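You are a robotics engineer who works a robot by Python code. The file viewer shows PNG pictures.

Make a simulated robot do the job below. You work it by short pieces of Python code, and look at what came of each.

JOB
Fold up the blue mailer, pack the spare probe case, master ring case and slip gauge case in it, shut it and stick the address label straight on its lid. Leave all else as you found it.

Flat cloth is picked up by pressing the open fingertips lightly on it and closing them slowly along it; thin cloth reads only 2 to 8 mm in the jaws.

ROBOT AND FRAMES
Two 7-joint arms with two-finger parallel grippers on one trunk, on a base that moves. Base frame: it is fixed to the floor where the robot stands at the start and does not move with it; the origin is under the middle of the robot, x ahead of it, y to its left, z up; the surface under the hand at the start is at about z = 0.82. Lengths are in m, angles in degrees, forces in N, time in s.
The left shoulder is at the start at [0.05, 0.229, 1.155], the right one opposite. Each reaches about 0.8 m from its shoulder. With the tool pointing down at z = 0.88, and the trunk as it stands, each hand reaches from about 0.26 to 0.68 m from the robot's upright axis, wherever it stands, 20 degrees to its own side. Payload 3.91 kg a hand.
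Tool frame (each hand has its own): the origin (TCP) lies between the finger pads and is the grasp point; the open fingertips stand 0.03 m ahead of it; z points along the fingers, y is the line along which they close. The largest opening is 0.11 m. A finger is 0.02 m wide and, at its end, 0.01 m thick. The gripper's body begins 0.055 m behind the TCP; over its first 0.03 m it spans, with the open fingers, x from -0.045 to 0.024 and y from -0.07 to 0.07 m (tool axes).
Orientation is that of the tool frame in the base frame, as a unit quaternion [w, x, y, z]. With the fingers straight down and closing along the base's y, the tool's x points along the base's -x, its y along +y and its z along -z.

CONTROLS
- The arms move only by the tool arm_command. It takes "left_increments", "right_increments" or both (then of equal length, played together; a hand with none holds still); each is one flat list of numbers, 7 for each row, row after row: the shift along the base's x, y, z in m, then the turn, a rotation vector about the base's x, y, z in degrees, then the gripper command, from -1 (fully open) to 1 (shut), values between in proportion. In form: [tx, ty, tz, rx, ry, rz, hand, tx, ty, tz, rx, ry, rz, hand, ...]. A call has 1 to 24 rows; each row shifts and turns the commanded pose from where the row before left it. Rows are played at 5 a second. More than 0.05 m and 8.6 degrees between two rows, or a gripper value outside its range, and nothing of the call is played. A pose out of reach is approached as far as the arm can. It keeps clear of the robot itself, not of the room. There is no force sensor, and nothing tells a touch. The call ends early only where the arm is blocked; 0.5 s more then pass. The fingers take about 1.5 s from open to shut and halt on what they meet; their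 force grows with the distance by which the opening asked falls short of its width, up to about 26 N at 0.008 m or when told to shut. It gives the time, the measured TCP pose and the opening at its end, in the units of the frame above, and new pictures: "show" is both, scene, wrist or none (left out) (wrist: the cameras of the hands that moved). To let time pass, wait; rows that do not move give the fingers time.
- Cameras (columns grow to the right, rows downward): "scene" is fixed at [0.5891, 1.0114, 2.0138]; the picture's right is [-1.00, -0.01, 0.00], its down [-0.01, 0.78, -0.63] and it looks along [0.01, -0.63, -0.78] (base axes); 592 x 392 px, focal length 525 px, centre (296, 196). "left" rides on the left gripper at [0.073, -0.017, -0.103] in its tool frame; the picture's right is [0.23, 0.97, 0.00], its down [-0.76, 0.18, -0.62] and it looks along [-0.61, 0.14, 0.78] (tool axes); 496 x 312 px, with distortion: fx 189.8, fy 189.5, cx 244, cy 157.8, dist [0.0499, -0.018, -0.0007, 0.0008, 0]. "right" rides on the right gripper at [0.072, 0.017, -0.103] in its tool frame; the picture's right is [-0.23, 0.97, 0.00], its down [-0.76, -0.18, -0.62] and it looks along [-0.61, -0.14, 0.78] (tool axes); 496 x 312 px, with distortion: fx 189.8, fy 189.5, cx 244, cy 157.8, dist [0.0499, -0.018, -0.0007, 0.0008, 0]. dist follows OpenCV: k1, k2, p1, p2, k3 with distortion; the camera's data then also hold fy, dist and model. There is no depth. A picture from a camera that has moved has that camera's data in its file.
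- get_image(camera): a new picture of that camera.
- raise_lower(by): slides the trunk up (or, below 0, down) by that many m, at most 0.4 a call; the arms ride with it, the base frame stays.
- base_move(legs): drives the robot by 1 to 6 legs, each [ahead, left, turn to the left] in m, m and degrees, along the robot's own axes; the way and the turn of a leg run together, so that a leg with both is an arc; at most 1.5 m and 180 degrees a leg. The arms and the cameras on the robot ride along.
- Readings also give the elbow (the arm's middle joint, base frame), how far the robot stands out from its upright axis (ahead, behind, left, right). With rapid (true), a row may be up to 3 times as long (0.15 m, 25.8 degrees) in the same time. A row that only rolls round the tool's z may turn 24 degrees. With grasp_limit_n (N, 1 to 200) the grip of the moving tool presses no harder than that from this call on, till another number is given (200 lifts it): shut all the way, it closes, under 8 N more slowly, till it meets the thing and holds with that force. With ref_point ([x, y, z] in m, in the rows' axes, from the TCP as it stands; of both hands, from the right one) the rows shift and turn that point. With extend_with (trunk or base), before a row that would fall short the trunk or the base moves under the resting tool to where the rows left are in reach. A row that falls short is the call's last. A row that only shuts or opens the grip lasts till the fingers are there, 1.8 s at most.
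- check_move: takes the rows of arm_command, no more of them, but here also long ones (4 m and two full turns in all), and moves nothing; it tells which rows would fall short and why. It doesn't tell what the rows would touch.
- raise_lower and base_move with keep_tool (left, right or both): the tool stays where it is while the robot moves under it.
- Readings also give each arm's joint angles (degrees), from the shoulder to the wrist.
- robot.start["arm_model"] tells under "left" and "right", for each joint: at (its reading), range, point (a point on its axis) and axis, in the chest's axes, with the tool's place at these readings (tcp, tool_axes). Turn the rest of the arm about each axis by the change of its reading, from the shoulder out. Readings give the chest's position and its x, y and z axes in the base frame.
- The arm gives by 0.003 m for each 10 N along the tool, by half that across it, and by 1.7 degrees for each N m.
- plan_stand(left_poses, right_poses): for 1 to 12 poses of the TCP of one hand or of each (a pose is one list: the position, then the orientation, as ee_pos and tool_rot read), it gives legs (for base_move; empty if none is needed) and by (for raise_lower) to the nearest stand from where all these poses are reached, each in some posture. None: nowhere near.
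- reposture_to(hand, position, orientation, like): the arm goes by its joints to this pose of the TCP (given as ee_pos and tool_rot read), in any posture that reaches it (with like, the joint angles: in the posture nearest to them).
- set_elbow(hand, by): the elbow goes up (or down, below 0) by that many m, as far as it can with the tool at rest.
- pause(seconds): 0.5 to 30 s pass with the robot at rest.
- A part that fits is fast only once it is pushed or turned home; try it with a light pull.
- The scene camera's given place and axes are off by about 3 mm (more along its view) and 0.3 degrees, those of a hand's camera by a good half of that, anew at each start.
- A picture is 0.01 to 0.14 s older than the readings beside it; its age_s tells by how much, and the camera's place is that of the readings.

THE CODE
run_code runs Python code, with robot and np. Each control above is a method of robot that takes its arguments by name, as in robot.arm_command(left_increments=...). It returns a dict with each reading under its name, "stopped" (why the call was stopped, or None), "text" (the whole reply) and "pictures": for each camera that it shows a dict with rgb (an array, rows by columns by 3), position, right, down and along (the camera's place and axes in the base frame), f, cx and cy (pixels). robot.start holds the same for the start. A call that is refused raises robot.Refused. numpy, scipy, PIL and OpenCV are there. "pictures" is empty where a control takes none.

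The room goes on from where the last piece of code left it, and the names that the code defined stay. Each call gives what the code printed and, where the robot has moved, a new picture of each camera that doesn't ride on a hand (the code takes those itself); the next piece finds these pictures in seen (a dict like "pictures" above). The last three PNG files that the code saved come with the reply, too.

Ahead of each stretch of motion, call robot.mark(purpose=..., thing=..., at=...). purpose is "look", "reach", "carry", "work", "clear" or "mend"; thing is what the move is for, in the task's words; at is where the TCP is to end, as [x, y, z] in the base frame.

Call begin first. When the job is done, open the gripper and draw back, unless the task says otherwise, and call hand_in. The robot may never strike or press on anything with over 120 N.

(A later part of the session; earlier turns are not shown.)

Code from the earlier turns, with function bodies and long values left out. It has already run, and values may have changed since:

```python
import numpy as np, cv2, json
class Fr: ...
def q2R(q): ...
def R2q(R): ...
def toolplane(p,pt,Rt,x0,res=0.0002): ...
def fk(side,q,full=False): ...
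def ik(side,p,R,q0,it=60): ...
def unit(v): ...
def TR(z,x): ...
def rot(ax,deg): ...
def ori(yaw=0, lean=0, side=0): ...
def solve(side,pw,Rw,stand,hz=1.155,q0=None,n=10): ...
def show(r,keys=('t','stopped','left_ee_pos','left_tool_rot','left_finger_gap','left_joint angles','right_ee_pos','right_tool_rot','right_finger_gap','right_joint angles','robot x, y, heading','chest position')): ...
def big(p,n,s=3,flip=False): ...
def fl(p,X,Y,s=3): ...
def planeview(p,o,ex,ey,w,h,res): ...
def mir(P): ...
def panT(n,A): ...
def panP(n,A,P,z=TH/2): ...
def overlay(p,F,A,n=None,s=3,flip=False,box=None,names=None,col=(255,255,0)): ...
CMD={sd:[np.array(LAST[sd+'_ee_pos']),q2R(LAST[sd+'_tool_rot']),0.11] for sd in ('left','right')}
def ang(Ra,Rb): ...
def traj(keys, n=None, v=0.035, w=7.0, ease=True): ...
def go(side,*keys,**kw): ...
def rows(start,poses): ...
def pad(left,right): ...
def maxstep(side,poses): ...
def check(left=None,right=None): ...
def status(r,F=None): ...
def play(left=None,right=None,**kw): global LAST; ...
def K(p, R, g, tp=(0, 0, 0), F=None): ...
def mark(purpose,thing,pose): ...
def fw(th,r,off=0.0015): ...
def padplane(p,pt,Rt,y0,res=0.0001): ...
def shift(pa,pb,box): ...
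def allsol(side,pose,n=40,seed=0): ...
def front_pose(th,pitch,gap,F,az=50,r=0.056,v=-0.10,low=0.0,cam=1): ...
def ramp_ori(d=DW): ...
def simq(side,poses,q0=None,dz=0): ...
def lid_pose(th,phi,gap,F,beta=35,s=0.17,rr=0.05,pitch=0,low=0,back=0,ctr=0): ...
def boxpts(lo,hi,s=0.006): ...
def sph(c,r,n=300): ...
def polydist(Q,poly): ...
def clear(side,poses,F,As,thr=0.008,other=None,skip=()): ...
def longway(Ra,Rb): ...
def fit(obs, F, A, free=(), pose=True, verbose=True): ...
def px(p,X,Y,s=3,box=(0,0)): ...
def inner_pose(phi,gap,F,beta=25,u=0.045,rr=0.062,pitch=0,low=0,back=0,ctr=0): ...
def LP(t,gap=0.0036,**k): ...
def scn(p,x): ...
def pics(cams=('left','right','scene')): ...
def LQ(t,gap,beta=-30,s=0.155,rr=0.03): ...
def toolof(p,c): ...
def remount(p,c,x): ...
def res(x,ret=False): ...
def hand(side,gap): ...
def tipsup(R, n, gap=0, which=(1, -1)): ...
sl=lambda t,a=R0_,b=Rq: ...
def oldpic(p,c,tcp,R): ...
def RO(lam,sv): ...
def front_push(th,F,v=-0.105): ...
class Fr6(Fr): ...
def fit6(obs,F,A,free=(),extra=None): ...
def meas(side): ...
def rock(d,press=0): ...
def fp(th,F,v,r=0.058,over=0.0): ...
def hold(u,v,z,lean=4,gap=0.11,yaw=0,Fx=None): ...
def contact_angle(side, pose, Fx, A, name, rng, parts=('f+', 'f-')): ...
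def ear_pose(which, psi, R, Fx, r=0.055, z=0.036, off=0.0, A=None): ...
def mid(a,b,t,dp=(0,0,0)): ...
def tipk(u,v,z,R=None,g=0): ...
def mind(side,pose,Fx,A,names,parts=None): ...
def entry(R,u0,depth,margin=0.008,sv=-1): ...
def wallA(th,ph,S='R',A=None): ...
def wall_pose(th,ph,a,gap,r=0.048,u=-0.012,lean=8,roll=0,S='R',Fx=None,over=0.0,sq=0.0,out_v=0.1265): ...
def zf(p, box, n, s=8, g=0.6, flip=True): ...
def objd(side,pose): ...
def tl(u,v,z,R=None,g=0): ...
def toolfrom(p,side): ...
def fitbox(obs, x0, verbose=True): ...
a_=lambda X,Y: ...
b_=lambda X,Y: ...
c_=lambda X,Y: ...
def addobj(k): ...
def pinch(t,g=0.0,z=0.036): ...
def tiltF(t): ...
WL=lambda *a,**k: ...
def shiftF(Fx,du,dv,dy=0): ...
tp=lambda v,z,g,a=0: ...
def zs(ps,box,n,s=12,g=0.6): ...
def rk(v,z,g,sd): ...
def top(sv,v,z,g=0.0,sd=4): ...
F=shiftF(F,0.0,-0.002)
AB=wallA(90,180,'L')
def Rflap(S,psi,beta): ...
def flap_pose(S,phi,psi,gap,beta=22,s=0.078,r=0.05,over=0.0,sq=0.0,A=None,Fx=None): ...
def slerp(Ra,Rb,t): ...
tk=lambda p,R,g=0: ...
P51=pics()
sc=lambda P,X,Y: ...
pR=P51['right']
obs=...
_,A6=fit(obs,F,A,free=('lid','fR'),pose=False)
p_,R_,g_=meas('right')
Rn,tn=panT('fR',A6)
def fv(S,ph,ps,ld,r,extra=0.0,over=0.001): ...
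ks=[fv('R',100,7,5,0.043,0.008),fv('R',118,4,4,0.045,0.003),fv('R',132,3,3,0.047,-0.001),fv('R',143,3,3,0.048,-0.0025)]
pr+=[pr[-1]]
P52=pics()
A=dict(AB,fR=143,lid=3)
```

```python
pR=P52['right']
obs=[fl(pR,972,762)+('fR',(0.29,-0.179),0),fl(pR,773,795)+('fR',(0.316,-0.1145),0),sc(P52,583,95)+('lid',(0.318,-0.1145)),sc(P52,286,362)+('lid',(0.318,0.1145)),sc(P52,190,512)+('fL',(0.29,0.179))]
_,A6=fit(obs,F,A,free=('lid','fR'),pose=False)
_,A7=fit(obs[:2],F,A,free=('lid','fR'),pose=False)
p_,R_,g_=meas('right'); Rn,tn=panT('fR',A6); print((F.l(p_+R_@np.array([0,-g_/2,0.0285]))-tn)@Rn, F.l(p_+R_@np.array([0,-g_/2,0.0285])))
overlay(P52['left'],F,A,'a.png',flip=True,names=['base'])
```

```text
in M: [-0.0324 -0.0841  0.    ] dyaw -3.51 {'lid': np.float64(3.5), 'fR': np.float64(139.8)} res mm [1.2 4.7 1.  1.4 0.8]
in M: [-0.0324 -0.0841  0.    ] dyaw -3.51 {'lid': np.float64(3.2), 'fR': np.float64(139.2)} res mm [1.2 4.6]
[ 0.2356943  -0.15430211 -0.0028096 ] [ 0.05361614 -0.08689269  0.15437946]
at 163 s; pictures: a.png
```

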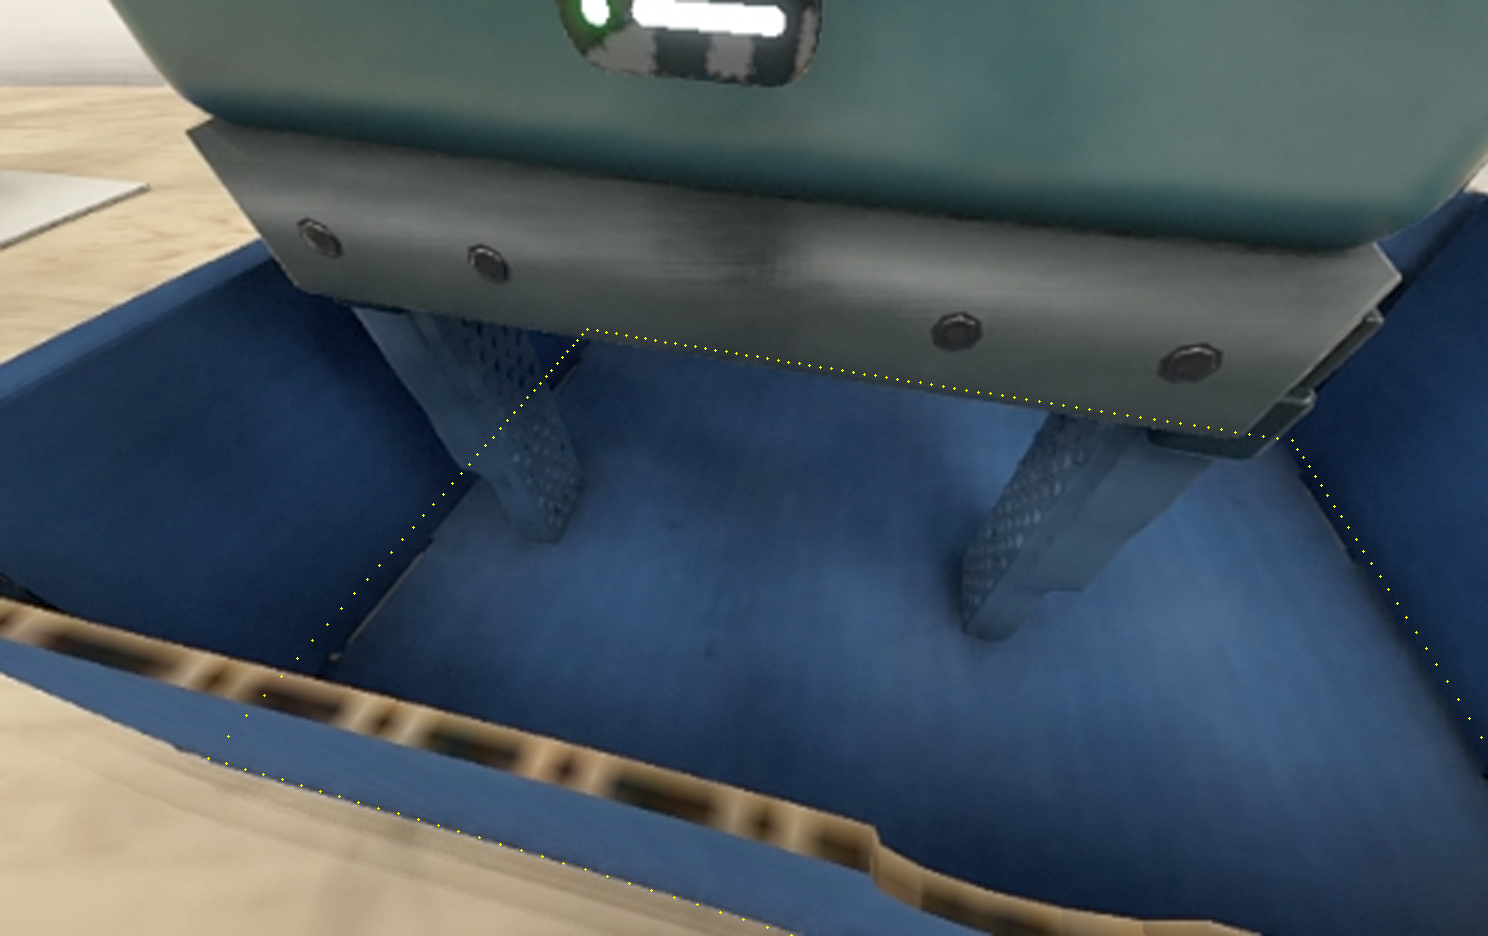

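```python
c=CMD['right']; sh=lambda k,du,dv,dz,g:(k[0]+F.R@np.array([du,dv,dz]),k[1],g)
pr=[sh(c,0.001,-0.001,0,0.027),sh(c,0.002,-0.002,0,0.0255),sh(c,0.002,-0.002,0,0.0255)]
pr+=traj([pr[-1],sh(c,-0.003,-0.018,0,0.042),sh(c,-0.006,-0.04,0,0.054),sh(c,-0.012,-0.07,0.002,0.06)],n=6)
mark('work','blue mailer right lid flap',pr[2])
r=play(None,pr)
P53=pics(); A=dict(AB,fR=95,lid=1)
overlay(P53['right'],F,A,'b.png',flip=True,names=['lid','fR','back','sR']);overlay(P53['scene'],F,A,'c.png',s=8,box=(245,0,375,130),names=['lid','tuck','fL','fR','back','front','sL'])
```

```text
left M [-0.0453 -0.0491  0.0337] meas-cmd mm [1.1 1.1 9.3] fk-cmd [ 1.7  1.1 15.4] rot [-0.1 -0.4  0.5] gap 0.1011 q [79.2, 5.2, -94.7, 68.7, 75.2, -77.8, 65.6]
right M [ 0.0139 -0.2632  0.1675] meas-cmd mm [0.6 0.4 1. ] fk-cmd [ 0.3 -0.6  7.7] rot [-0.3 -0.4 -0.1] gap 0.0598 q [58.2, 34.8, -34.4, 51.4, -65.0, 89.0, -81.0]
t 165.2 chest [0.092, -0.1097, 1.1506] stopped None
at 165 s; pictures: scene, b.png, c.png
```

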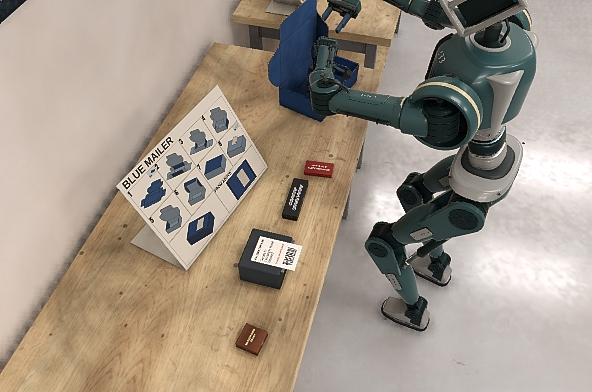

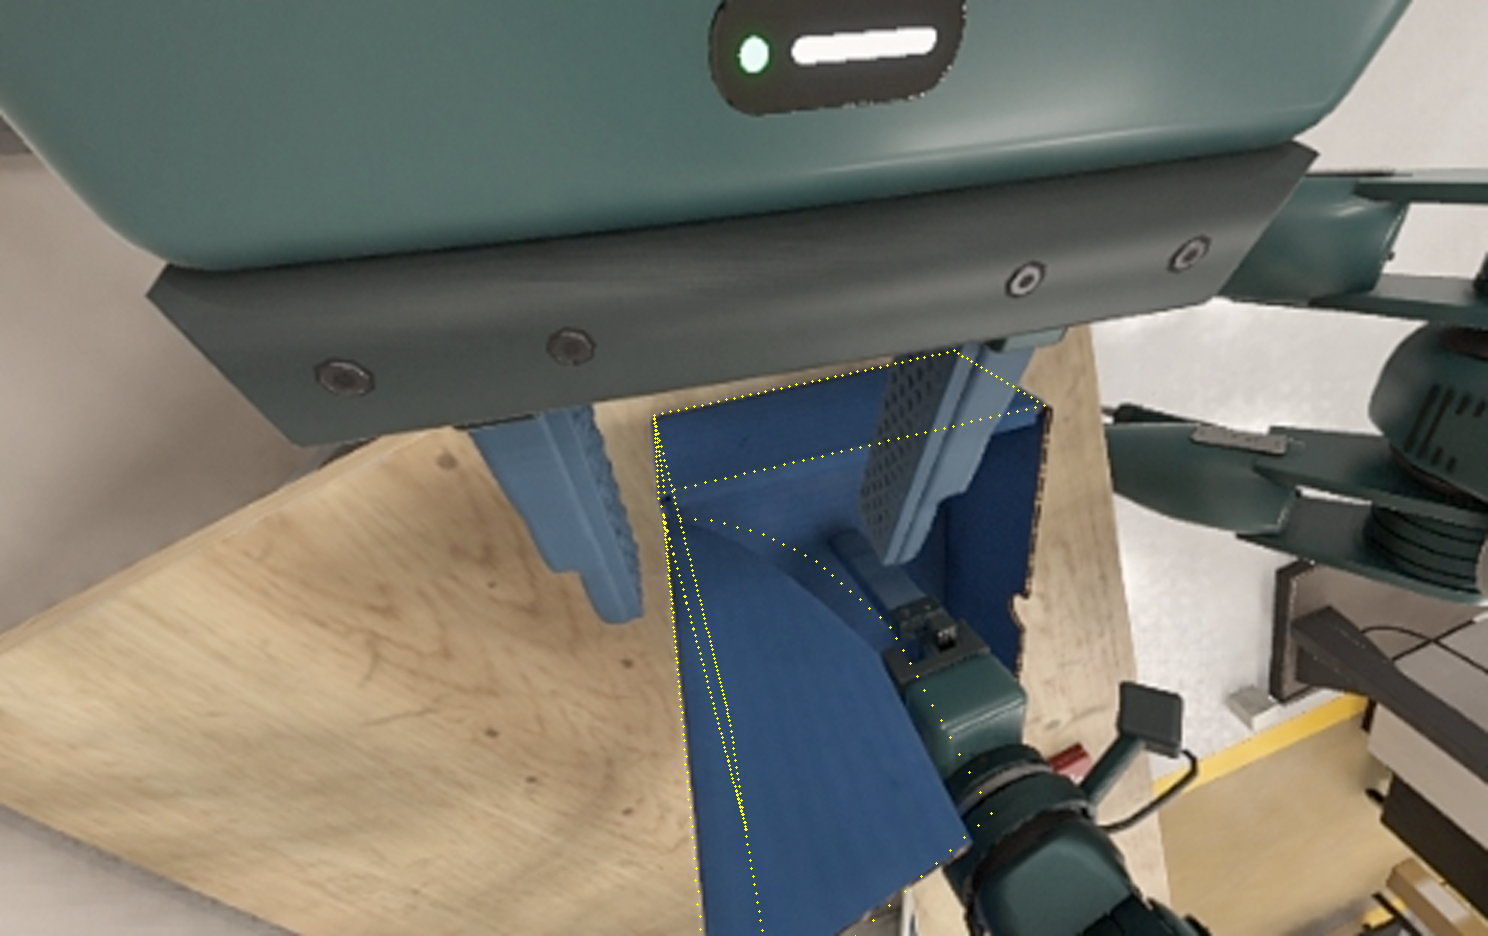

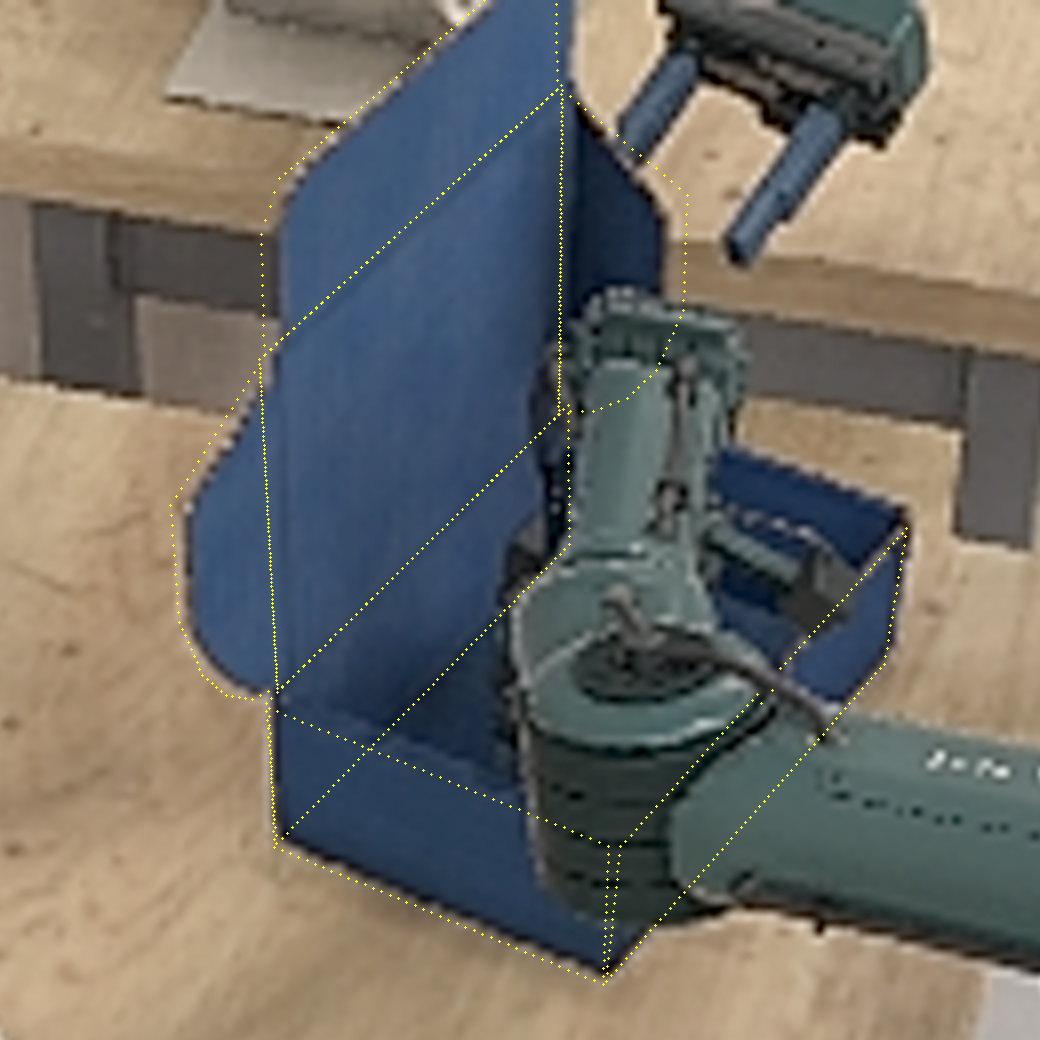

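```python
pR=P53['right']
obs=[fl(pR,969,845)+('fR',(0.29,-0.179),0),sc(P53,664,212)+('fR',(0.29,-0.179)),sc(P53,572,95)+('lid',(0.318,-0.1145)),sc(P53,278,360)+('lid',(0.318,0.1145)),sc(P53,186,512)+('fL',(0.29,0.179))]
_,A6=fit(obs,F,A,free=('lid','fR'),pose=False)
AB.update(lid=2.5,fR=A6['fR']-3)
Ra=F.R.T@CMD['right'][1]; Rb=ori(0,7,0); print(ang(Ra,Rb))
pr=go('right',tk([0.0,-0.19,0.15],slerp(Ra,Rb,0.25),0.06),tk([-0.03,-0.15,0.135],slerp(Ra,Rb,0.62),0.06),tk([-0.03,-0.085,0.115],slerp(Ra,Rb,0.9),0.07),hold(-0.026,-0.04,0.08,lean=7,gap=0.09),hold(-0.025,-0.033,0.03,lean=7,gap=0.10),hold(-0.025,-0.033,-0.005,lean=7,gap=0.10),n=24)
Ra=F.R.T@CMD['left'][1]; Rb=Rflap('L',26,22); print(ang(Ra,Rb))
c=tuple(CMD['left'])
pl=go('left',hold(-0.022,0.035,0.04,lean=7,gap=0.085),tk([-0.02,0.07,0.10],slerp(Ra,Rb,0.12),0.05),tk([-0.005,0.15,0.13],slerp(Ra,Rb,0.4),0.01),tk([0.035,0.20,0.148],slerp(Ra,Rb,0.8)),tk([0.08,0.21,0.154],Rb),tk([0.106,0.198,0.154],Rb),tk([0.113,0.176,0.154],Rb),n=26,w=7)
check(pl,pr)
clear('right',pr[:-3],F,AB,thr=0.01,other=pl); clear('left',pl[2:],F,AB,thr=0.015)
```

```text
in M: [-0.0324 -0.0841  0.    ] dyaw -3.51 {'lid': np.float64(2.6), 'fR': np.float64(113.6)} res mm [2.3 1.2 0.8 1.1 0.9]
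113.79911894463883
130.27864312478292
26 rows {'left': (np.float64(0.0313), np.float64(6.17)), 'right': (np.float64(0.0308), np.float64(5.91))}
every row is in reach
   right ('body', 'fR') rows 16 - 18 min (16, 7)
   left ('wrist', 'board') rows 21 - 23 min (22, -3)
   left ('f+', 'fL') rows 23 - 23 min (23, 11)
at 165 s; pictures: scene
```

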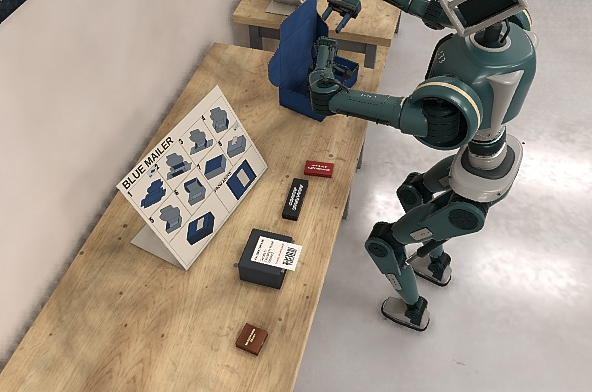

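```python
for psi,be in ((26,22),(32,22),(26,35),(30,35),(26,45),(32,30)):
    Rb=Rflap('L',psi,be); ks=[tk(p_,Rb) for p_ in ([0.075,0.206,0.152],[0.104,0.196,0.152],[0.113,0.176,0.152])]+[flap_pose('L',0,psi,0,beta=be,r=0.055)]
    print(psi,be,[objd('left',k)['board'] for k in ks],[mind('left',k,F,AB,['fL','tuck']).round(3).tolist() for k in ks],simq('left',ks)[2][:2])
for be in (22,35,45):
    k=flap_pose('L',132,3,None,beta=be,r=0.043); print(be,mind('left',k,F,dict(AB,fL=132),['tuck','lid','fL'],['cam','body','wrist']).round(3),simq('left',[k])[0][:2])
```

```text
26 22 [0.026, 0.003, 0.005, 0.018] [[0.023, 0.116], [0.015, 0.108], [0.011, 0.097], [-0.0, 0.089]] (array([ 62.,  37., -58.,  67., 120., -49., 117.]), 0.0)
32 22 [0.036, 0.021, 0.024, 0.035] [[0.023, 0.115], [0.015, 0.108], [0.008, 0.097], [0.0, 0.089]] (array([ 61.,  40., -59.,  74., 114., -40., 127.]), 0.0)
26 35 [0.043, 0.023, 0.028, 0.039] [[0.021, 0.115], [0.015, 0.108], [0.01, 0.094], [-0.001, 0.086]] (array([ 70.,  35., -63.,  66., 108., -55., 131.]), 0.0)
30 35 [0.045, 0.034, 0.039, 0.048] [[0.021, 0.115], [0.015, 0.108], [0.008, 0.092], [0.0, 0.085]] (array([ 70.,  37., -64.,  71., 104., -52., 138.]), 0.0)
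26 45 [0.056, 0.041, 0.049, 0.059] [[0.02, 0.115], [0.015, 0.104], [0.009, 0.086], [-0.0, 0.082]] (array([ 76.,  32., -67.,  64., 101., -63., 138.]), 0.0)
32 30 [0.041, 0.033, 0.037, 0.045] [[0.021, 0.115], [0.015, 0.108], [0.008, 0.094], [-0.0, 0.087]] (array([ 66.,  39., -63.,  73., 106., -46., 137.]), 0.0)
22 [0.056 0.044 0.044] (array([ 66.,  24., -58.,  55., 124., -68., 105.]), 0.0)
35 [0.032 0.032 0.032] (array([ 72.,  24., -63.,  58., 114., -70., 115.]), 0.0001)
45 [0.013 0.02  0.02 ] (array([ 77.,  22., -67.,  58., 108., -74., 121.]), 0.0001)
at 165 s; pictures: none, as the robot has not moved
```

```python
Ra=F.R.T@CMD['right'][1]; Rb=ori(0,8,0)
pr=go('right',tk([0.0,-0.19,0.15],slerp(Ra,Rb,0.25),0.06),tk([-0.035,-0.15,0.135],slerp(Ra,Rb,0.62),0.06),tk([-0.038,-0.085,0.115],slerp(Ra,Rb,0.92),0.07),hold(-0.036,-0.04,0.08,lean=8,gap=0.09),hold(-0.03,-0.033,0.03,lean=8,gap=0.10),hold(-0.03,-0.033,-0.006,lean=8,gap=0.10),n=24)
Ra=F.R.T@CMD['left'][1]; Rb=Rflap('L',30,33); print(ang(Ra,Rb))
pl=go('left',hold(-0.022,0.035,0.04,lean=7,gap=0.085),tk([-0.02,0.07,0.10],slerp(Ra,Rb,0.12),0.05),tk([-0.005,0.15,0.13],slerp(Ra,Rb,0.4),0.01),tk([0.035,0.20,0.148],slerp(Ra,Rb,0.8)),tk([0.078,0.208,0.152],Rb),tk([0.106,0.197,0.152],Rb),tk([0.114,0.177,0.152],Rb),n=24,w=7)
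check(pl,pr)
clear('right',pr[:-3],F,AB,thr=0.01,other=pl); clear('left',pl[2:],F,AB,thr=0.012)
mark('reach','blue mailer left lid flap',pl[-1])
r=play(pl,pr)
P54=pics()
overlay(P54['right'],F,AB,'a.png',flip=True,names=['base']);overlay(P54['left'],F,AB,'b.png',flip=True,names=['lid','fL','fR','back','sL']);overlay(P54['scene'],F,AB,'c.png',s=8,box=(245,0,375,130),names=['lid','tuck','fL','fR','back','front','sL'])
```

```text
129.8221910750452
24 rows {'left': (np.float64(0.0326), np.float64(6.7)), 'right': (np.float64(0.032), np.float64(6.03))}
every row is in reach
   right clear
   left ('f+', 'fL') rows 21 - 21 min (21, 10)
left M [0.0811 0.1071 0.1672] meas-cmd mm [-0.5  0.1 -0.3] fk-cmd [ 0.8 -0.4  6.5] rot [-0.  -0.2 -0.1] gap 0.0 q [71.4, 38.3, -69.0, 70.2, 110.6, -47.5, 133.7]
right M [-0.0598 -0.1163  0.0328] meas-cmd mm [-0.8 -0.8  9.3] fk-cmd [ 1.1 -1.2 15.7] rot [-0.  -0.5  0. ] gap 0.1005 q [64.7, 23.9, -74.4, 86.6, -120.3, 88.8, -120.5]
t 171.1 chest [0.0907, -0.1092, 1.1525] stopped None
at 171 s; pictures: scene, a.png, b.png, c.png
```

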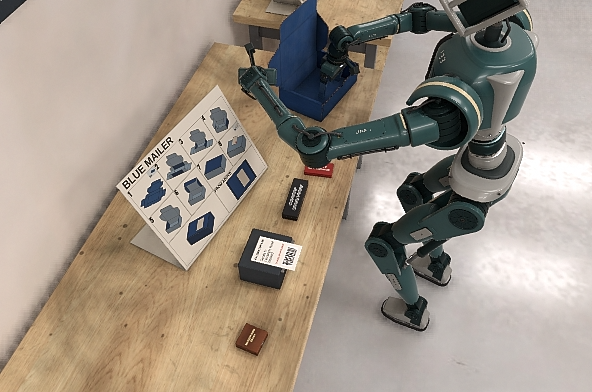

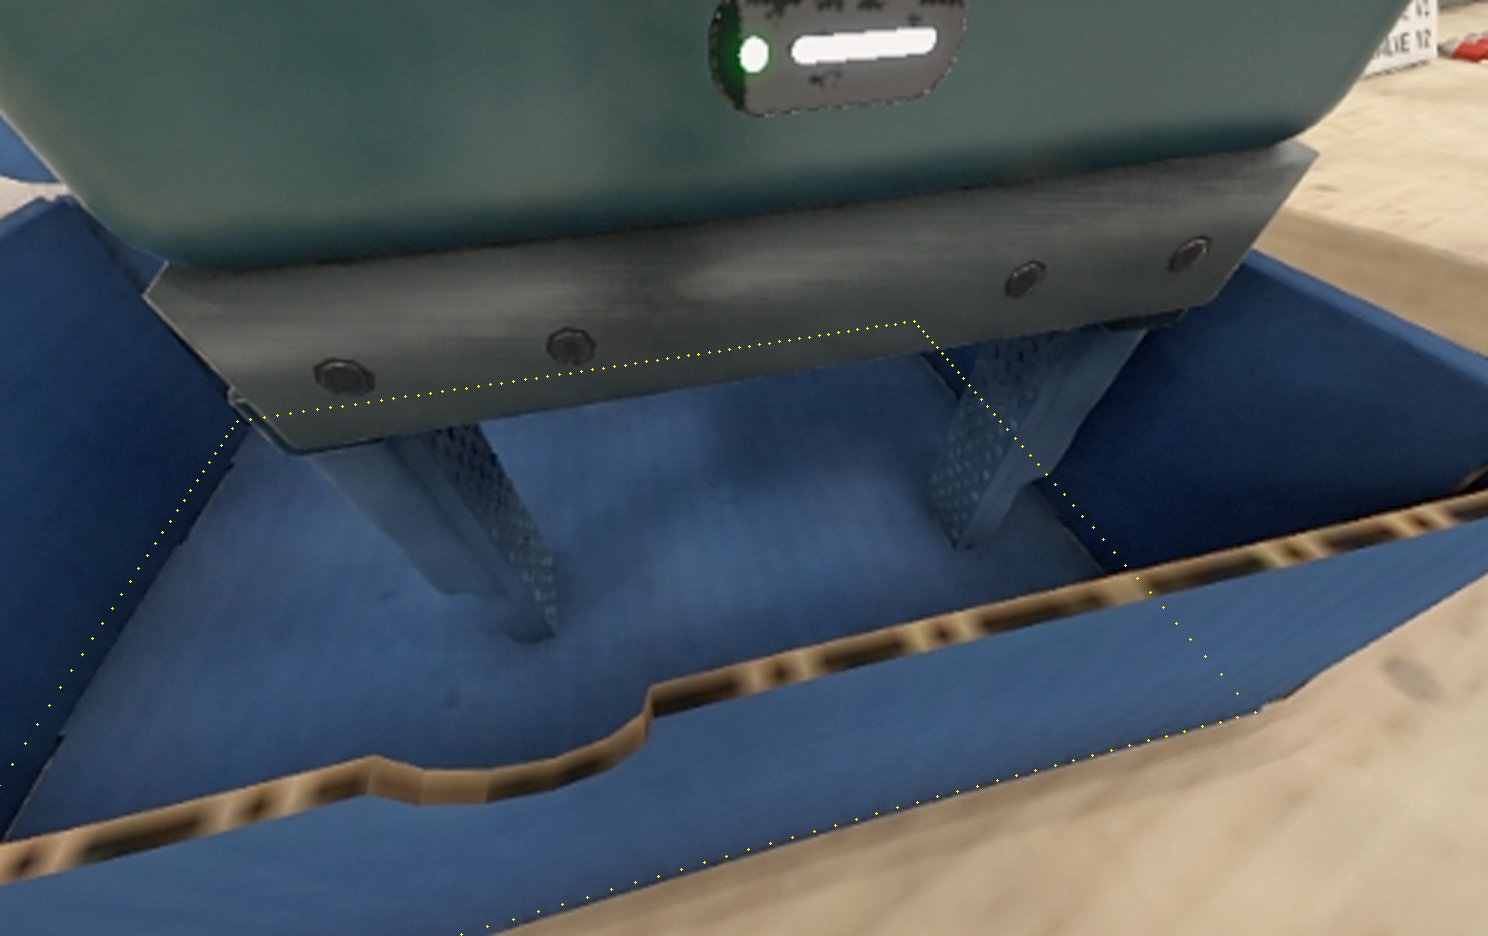

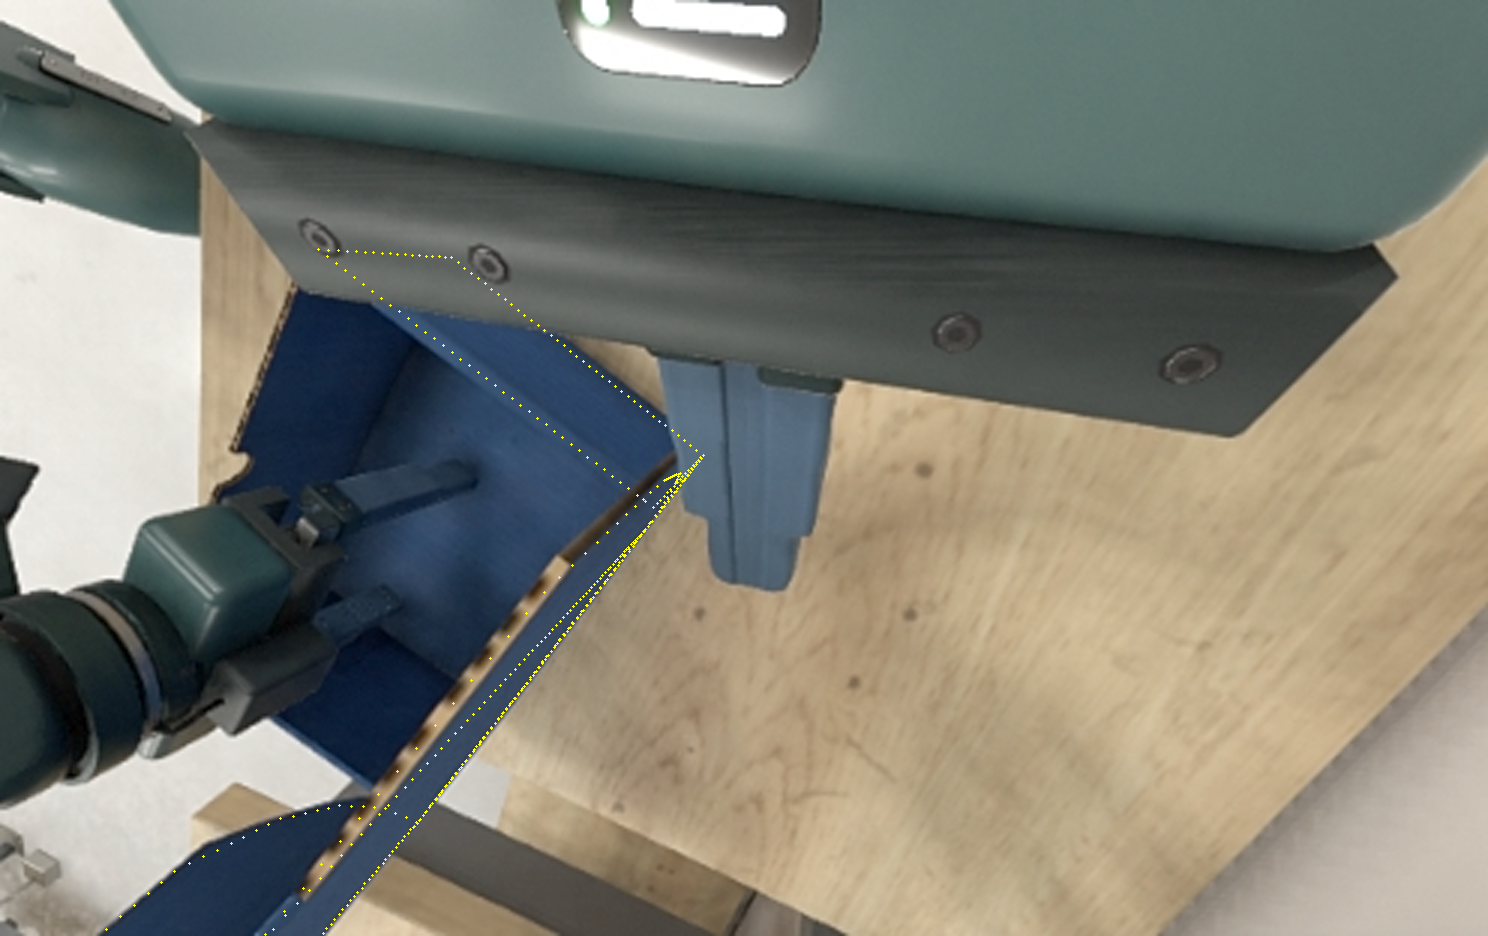

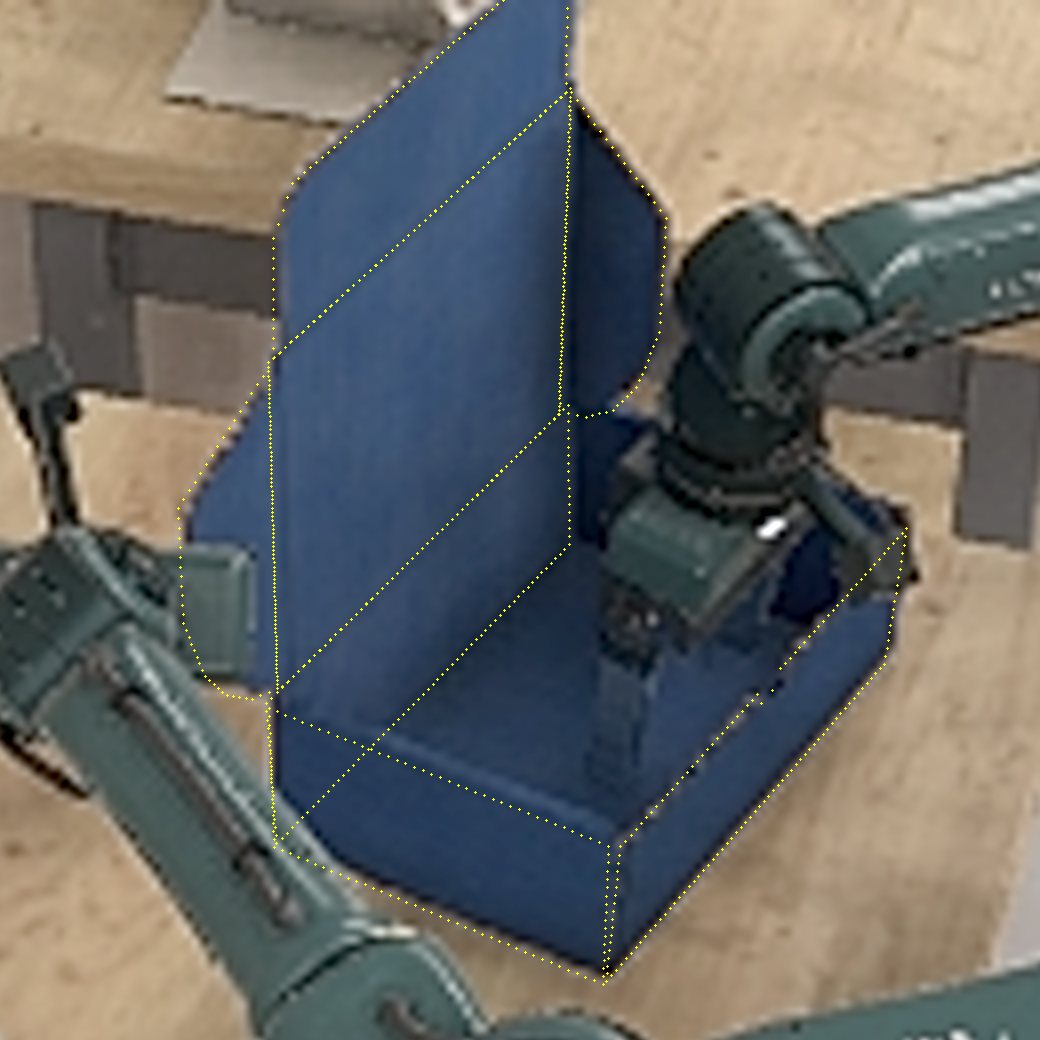

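```python
AB.update(lid=3)
ks=[flap_pose('L',0,29,0,r=0.055,beta=33),flap_pose('L',20,28,0,r=0.052,beta=32),flap_pose('L',40,25,0,r=0.049,over=0.001,beta=30),flap_pose('L',60,20,0.02,r=0.048,over=0.002,beta=27),flap_pose('L',80,13,0.05,r=0.048,over=0.002,beta=24)]
pl=go('left',*ks,n=11,v=0.015)
clear('left',pl,F,dict(AB,lid=8),thr=0.012,other=[meas('right')],skip=('fL','lid')); clear('right',[meas('right')],F,dict(AB,lid=10),thr=0.015,skip=('base','table'))
mark('work','blue mailer left lid flap',pl[-1])
r=play(pl,None)
P55=pics(); A=dict(AB,fL=82,lid=8)
overlay(P55['left'],F,A,'b.png',flip=True,names=['lid','fL','back','sL']);overlay(P55['scene'],F,A,'c.png',s=8,box=(245,0,375,130),names=['lid','tuck','fL','fR','back','front','sL'])
```

```text
left clear
   right clear
left M [0.0347 0.0739 0.1665] meas-cmd mm [-0.9  2.3  1.3] fk-cmd [0.5 1.8 6.7] rot [0.1 0.  0.1] gap 0.0494 q [63.8, 36.0, -60.4, 70.2, 122.7, -56.8, 113.9]
right M [-0.0597 -0.1163  0.0328] meas-cmd mm [-0.7 -0.7  9.3] fk-cmd [ 1.2 -2.2 15.2] rot [ 0.  -0.2  0.2] gap 0.1005 q [64.7, 23.9, -74.4, 86.4, -120.2, 88.9, -120.6]
t 173.8 chest [0.091, -0.109, 1.1525] stopped None
at 174 s; pictures: scene, b.png, c.png
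```

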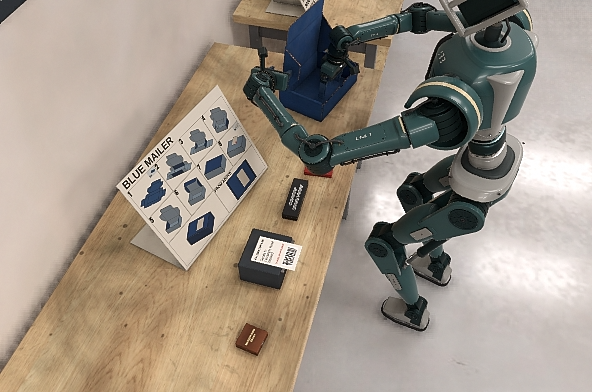

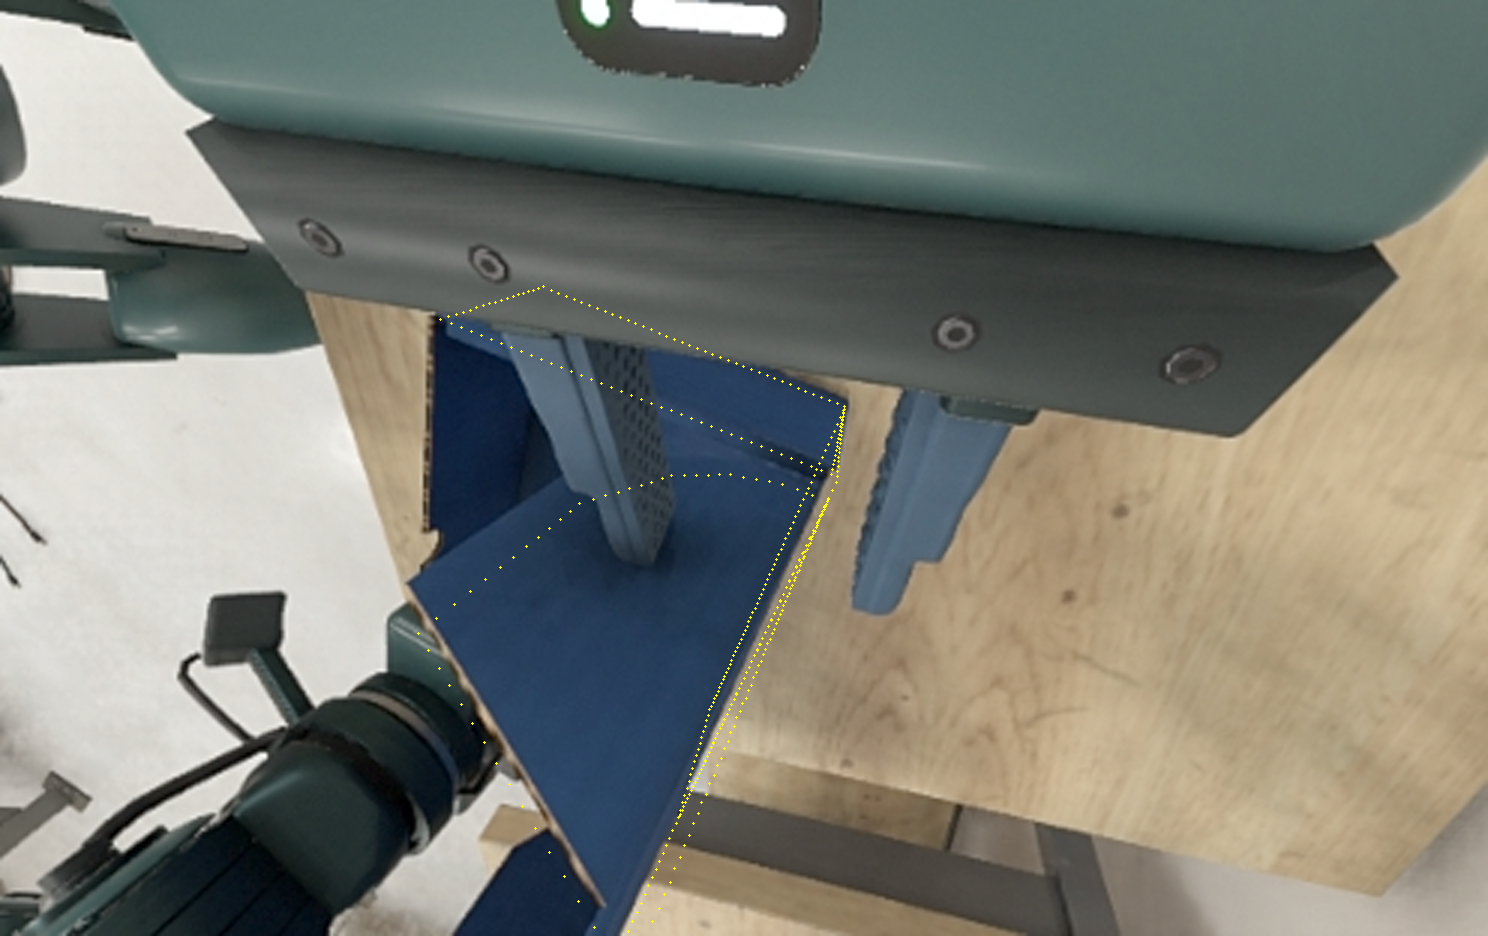

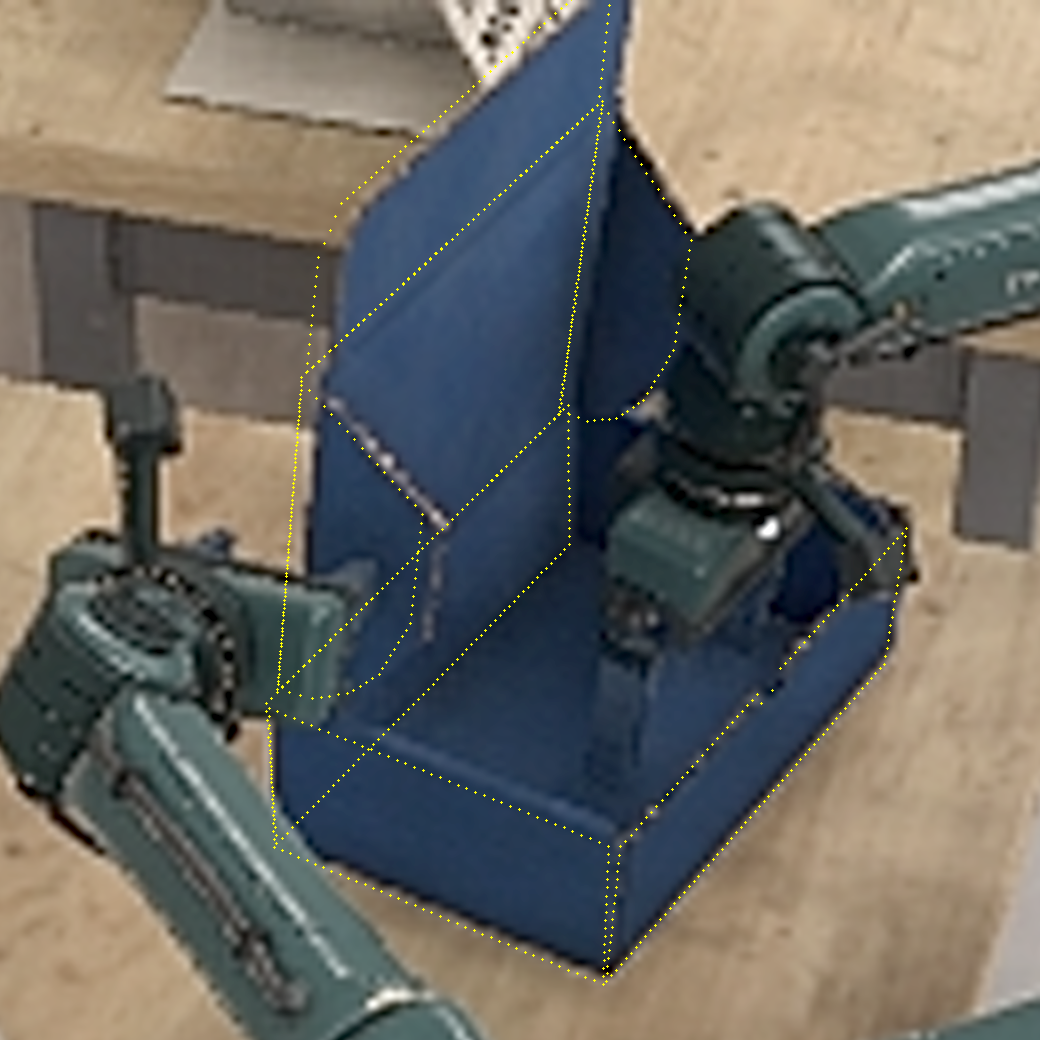

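```python
for ph in (130,133,136):
    k=flap_pose('R',ph,3,None,r=0.04,A=dict(AB,lid=3.5)); print(ph,round(k[2],4),F.l(k[0]+k[1]@np.array([0,-k[2]/2,0.0285])).round(4))
ks=[fv('L',97,8,9,0.039,0.009),fv('L',112,5,7.5,0.040,0.003),fv('L',124,3,6.5,0.041,-0.0015,over=0.002)]
for k in ks: print(round(k[2],4),[F.l(k[0]+k[1]@np.array([0,s_*k[2]/2,0.0285])).round(3) for s_ in(1,-1)])
pl=go('left',*ks,n=7,v=0.012); pl+=[pl[-1]]
clear('left',pl,F,dict(AB,lid=7,fL=130),thr=0.008,other=[meas('right')],skip=('fL','lid'))
mark('work','blue mailer left lid flap',pl[-1])
r=play(pl,None)
P56=pics(); A=dict(AB,fL=131,lid=6.5)
overlay(P56['left'],F,A,'b.png',flip=True,names=['lid','fL','back','sL']);overlay(P56['scene'],F,A,'c.png',s=8,box=(245,0,375,130),names=['lid','tuck','fL','fR','back','front','sL'])
```

```text
130 0.034 [ 0.0512 -0.0934  0.1535]
133 0.033 [ 0.0524 -0.0916  0.1536]
136 0.0315 [ 0.0536 -0.0899  0.1536]
0.046 [array([0.039, 0.114, 0.149]), array([0.085, 0.12 , 0.149])]
0.042 [array([0.042, 0.104, 0.15 ]), array([0.083, 0.108, 0.15 ])]
0.0345 [array([0.046, 0.095, 0.151]), array([0.081, 0.097, 0.151])]
   left clear
left M [0.0364 0.0372 0.1632] meas-cmd mm [-0.6  3.   1.2] fk-cmd [0.9 1.5 7.4] rot [-0.   0.  -0.1] gap 0.0355 q [65.9, 25.9, -59.1, 56.7, 125.7, -67.8, 103.9]
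right M [-0.0597 -0.1163  0.0328] meas-cmd mm [-0.7 -0.7  9.3] fk-cmd [ 1.3 -1.  15.5] rot [ 0.  -0.2  0.2] gap 0.1005 q [64.7, 23.8, -74.4, 86.4, -120.2, 88.8, -120.6]
t 176.2 chest [0.0909, -0.1089, 1.1525] stopped None
at 176 s; pictures: scene, b.png, c.png
```

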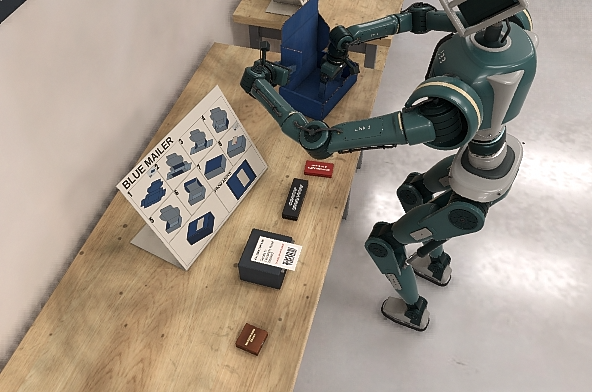

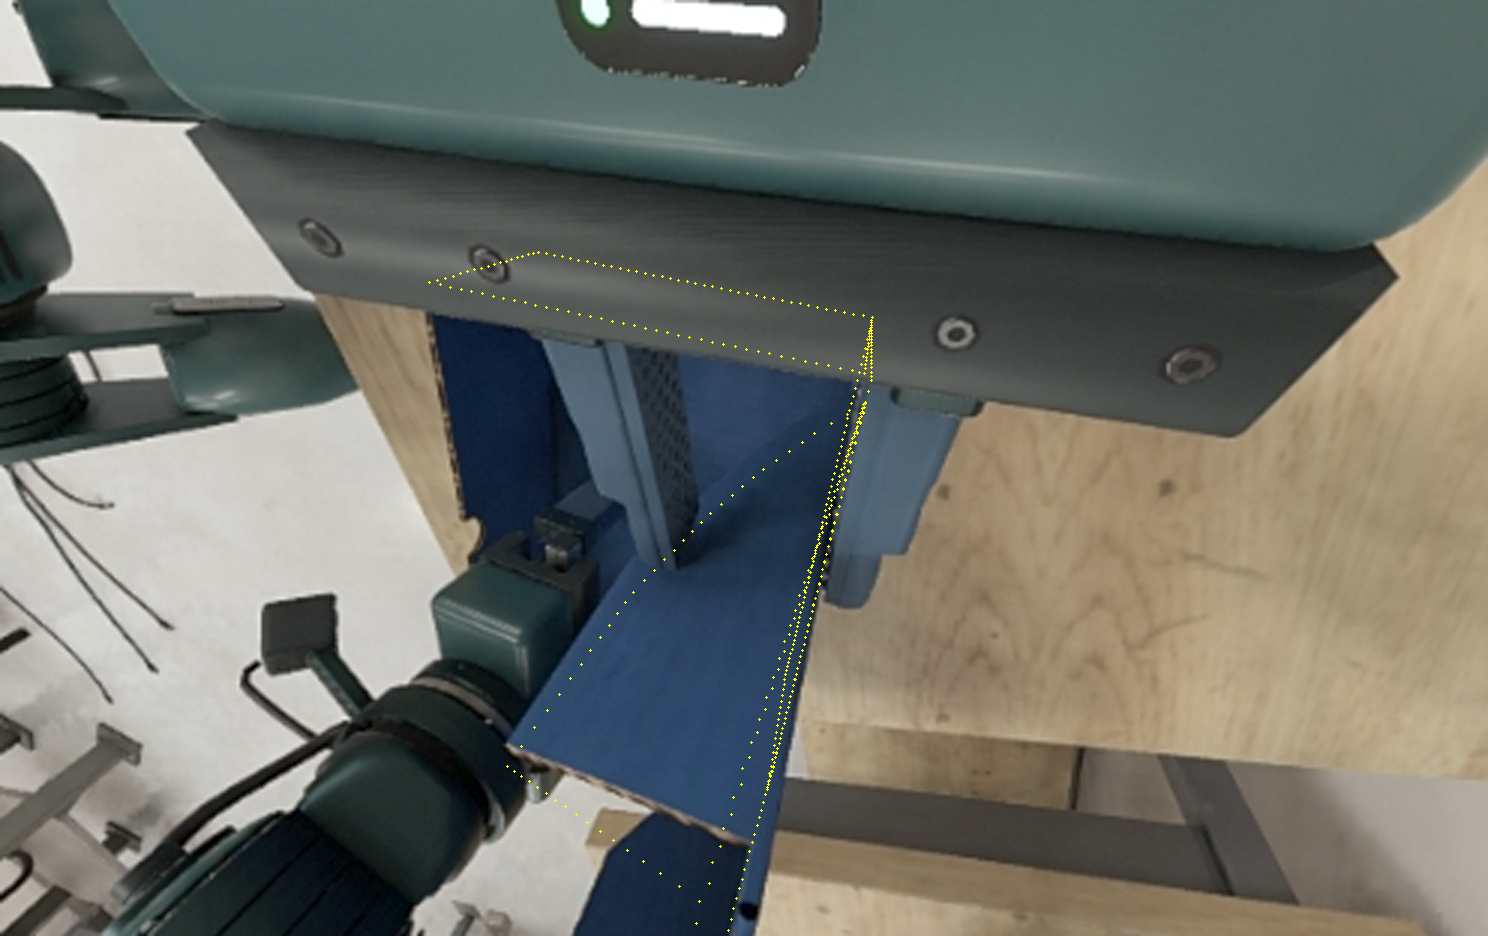

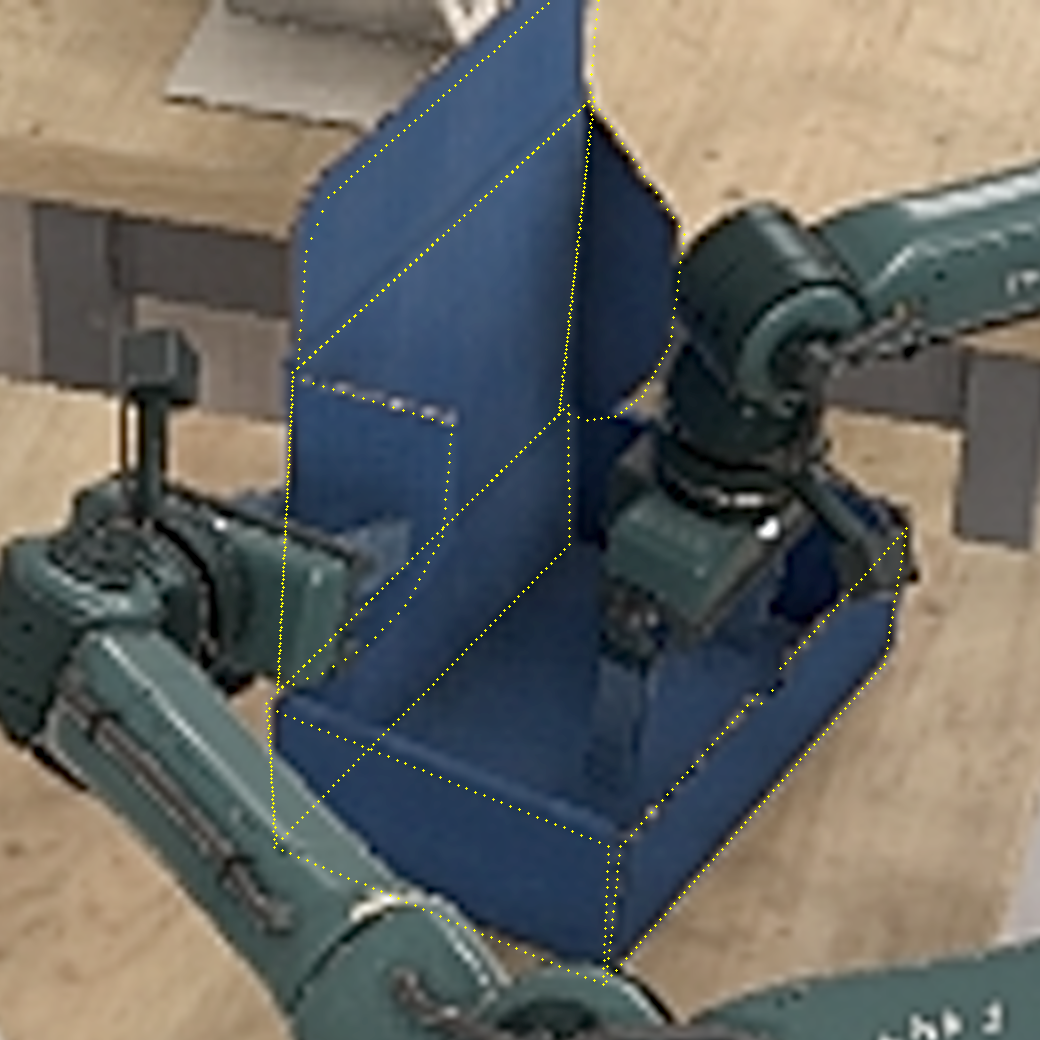

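```python
c=CMD['left']
pl=traj([tuple(c),sh(c,-0.001,0.014,0,0.046),sh(c,-0.005,0.034,0,0.056),sh(c,-0.02,0.06,0.003,0.062)],n=6)
mark('clear','blue mailer left lid flap',pl[-1])
r=play(pl,None)
P57=pics(); A=dict(AB,fL=97,lid=4)
overlay(P57['left'],F,A,'b.png',flip=True,names=['lid','fL','fR','back','sL']);overlay(P57['scene'],F,A,'c.png',s=8,box=(245,0,375,130),names=['lid','tuck','fL','fR','back','front','sL'])
```

```text
left M [0.0203 0.0961 0.1648] meas-cmd mm [-0.3  0.7 -0.2] fk-cmd [0.3 0.5 8.3] rot [ 0.   0.2 -0.1] gap 0.0617 q [64.2, 35.5, -58.9, 63.5, 129.4, -69.9, 103.1]
right M [-0.0595 -0.1162  0.0328] meas-cmd mm [-0.5 -0.6  9.3] fk-cmd [ 1.9 -1.7 17.6] rot [ 0.  -0.2  0.3] gap 0.1005 q [64.9, 23.9, -74.3, 86.5, -120.1, 89.0, -120.6]
t 177.8 chest [0.0905, -0.1082, 1.1504] stopped None
at 178 s; pictures: scene, b.png, c.png
```

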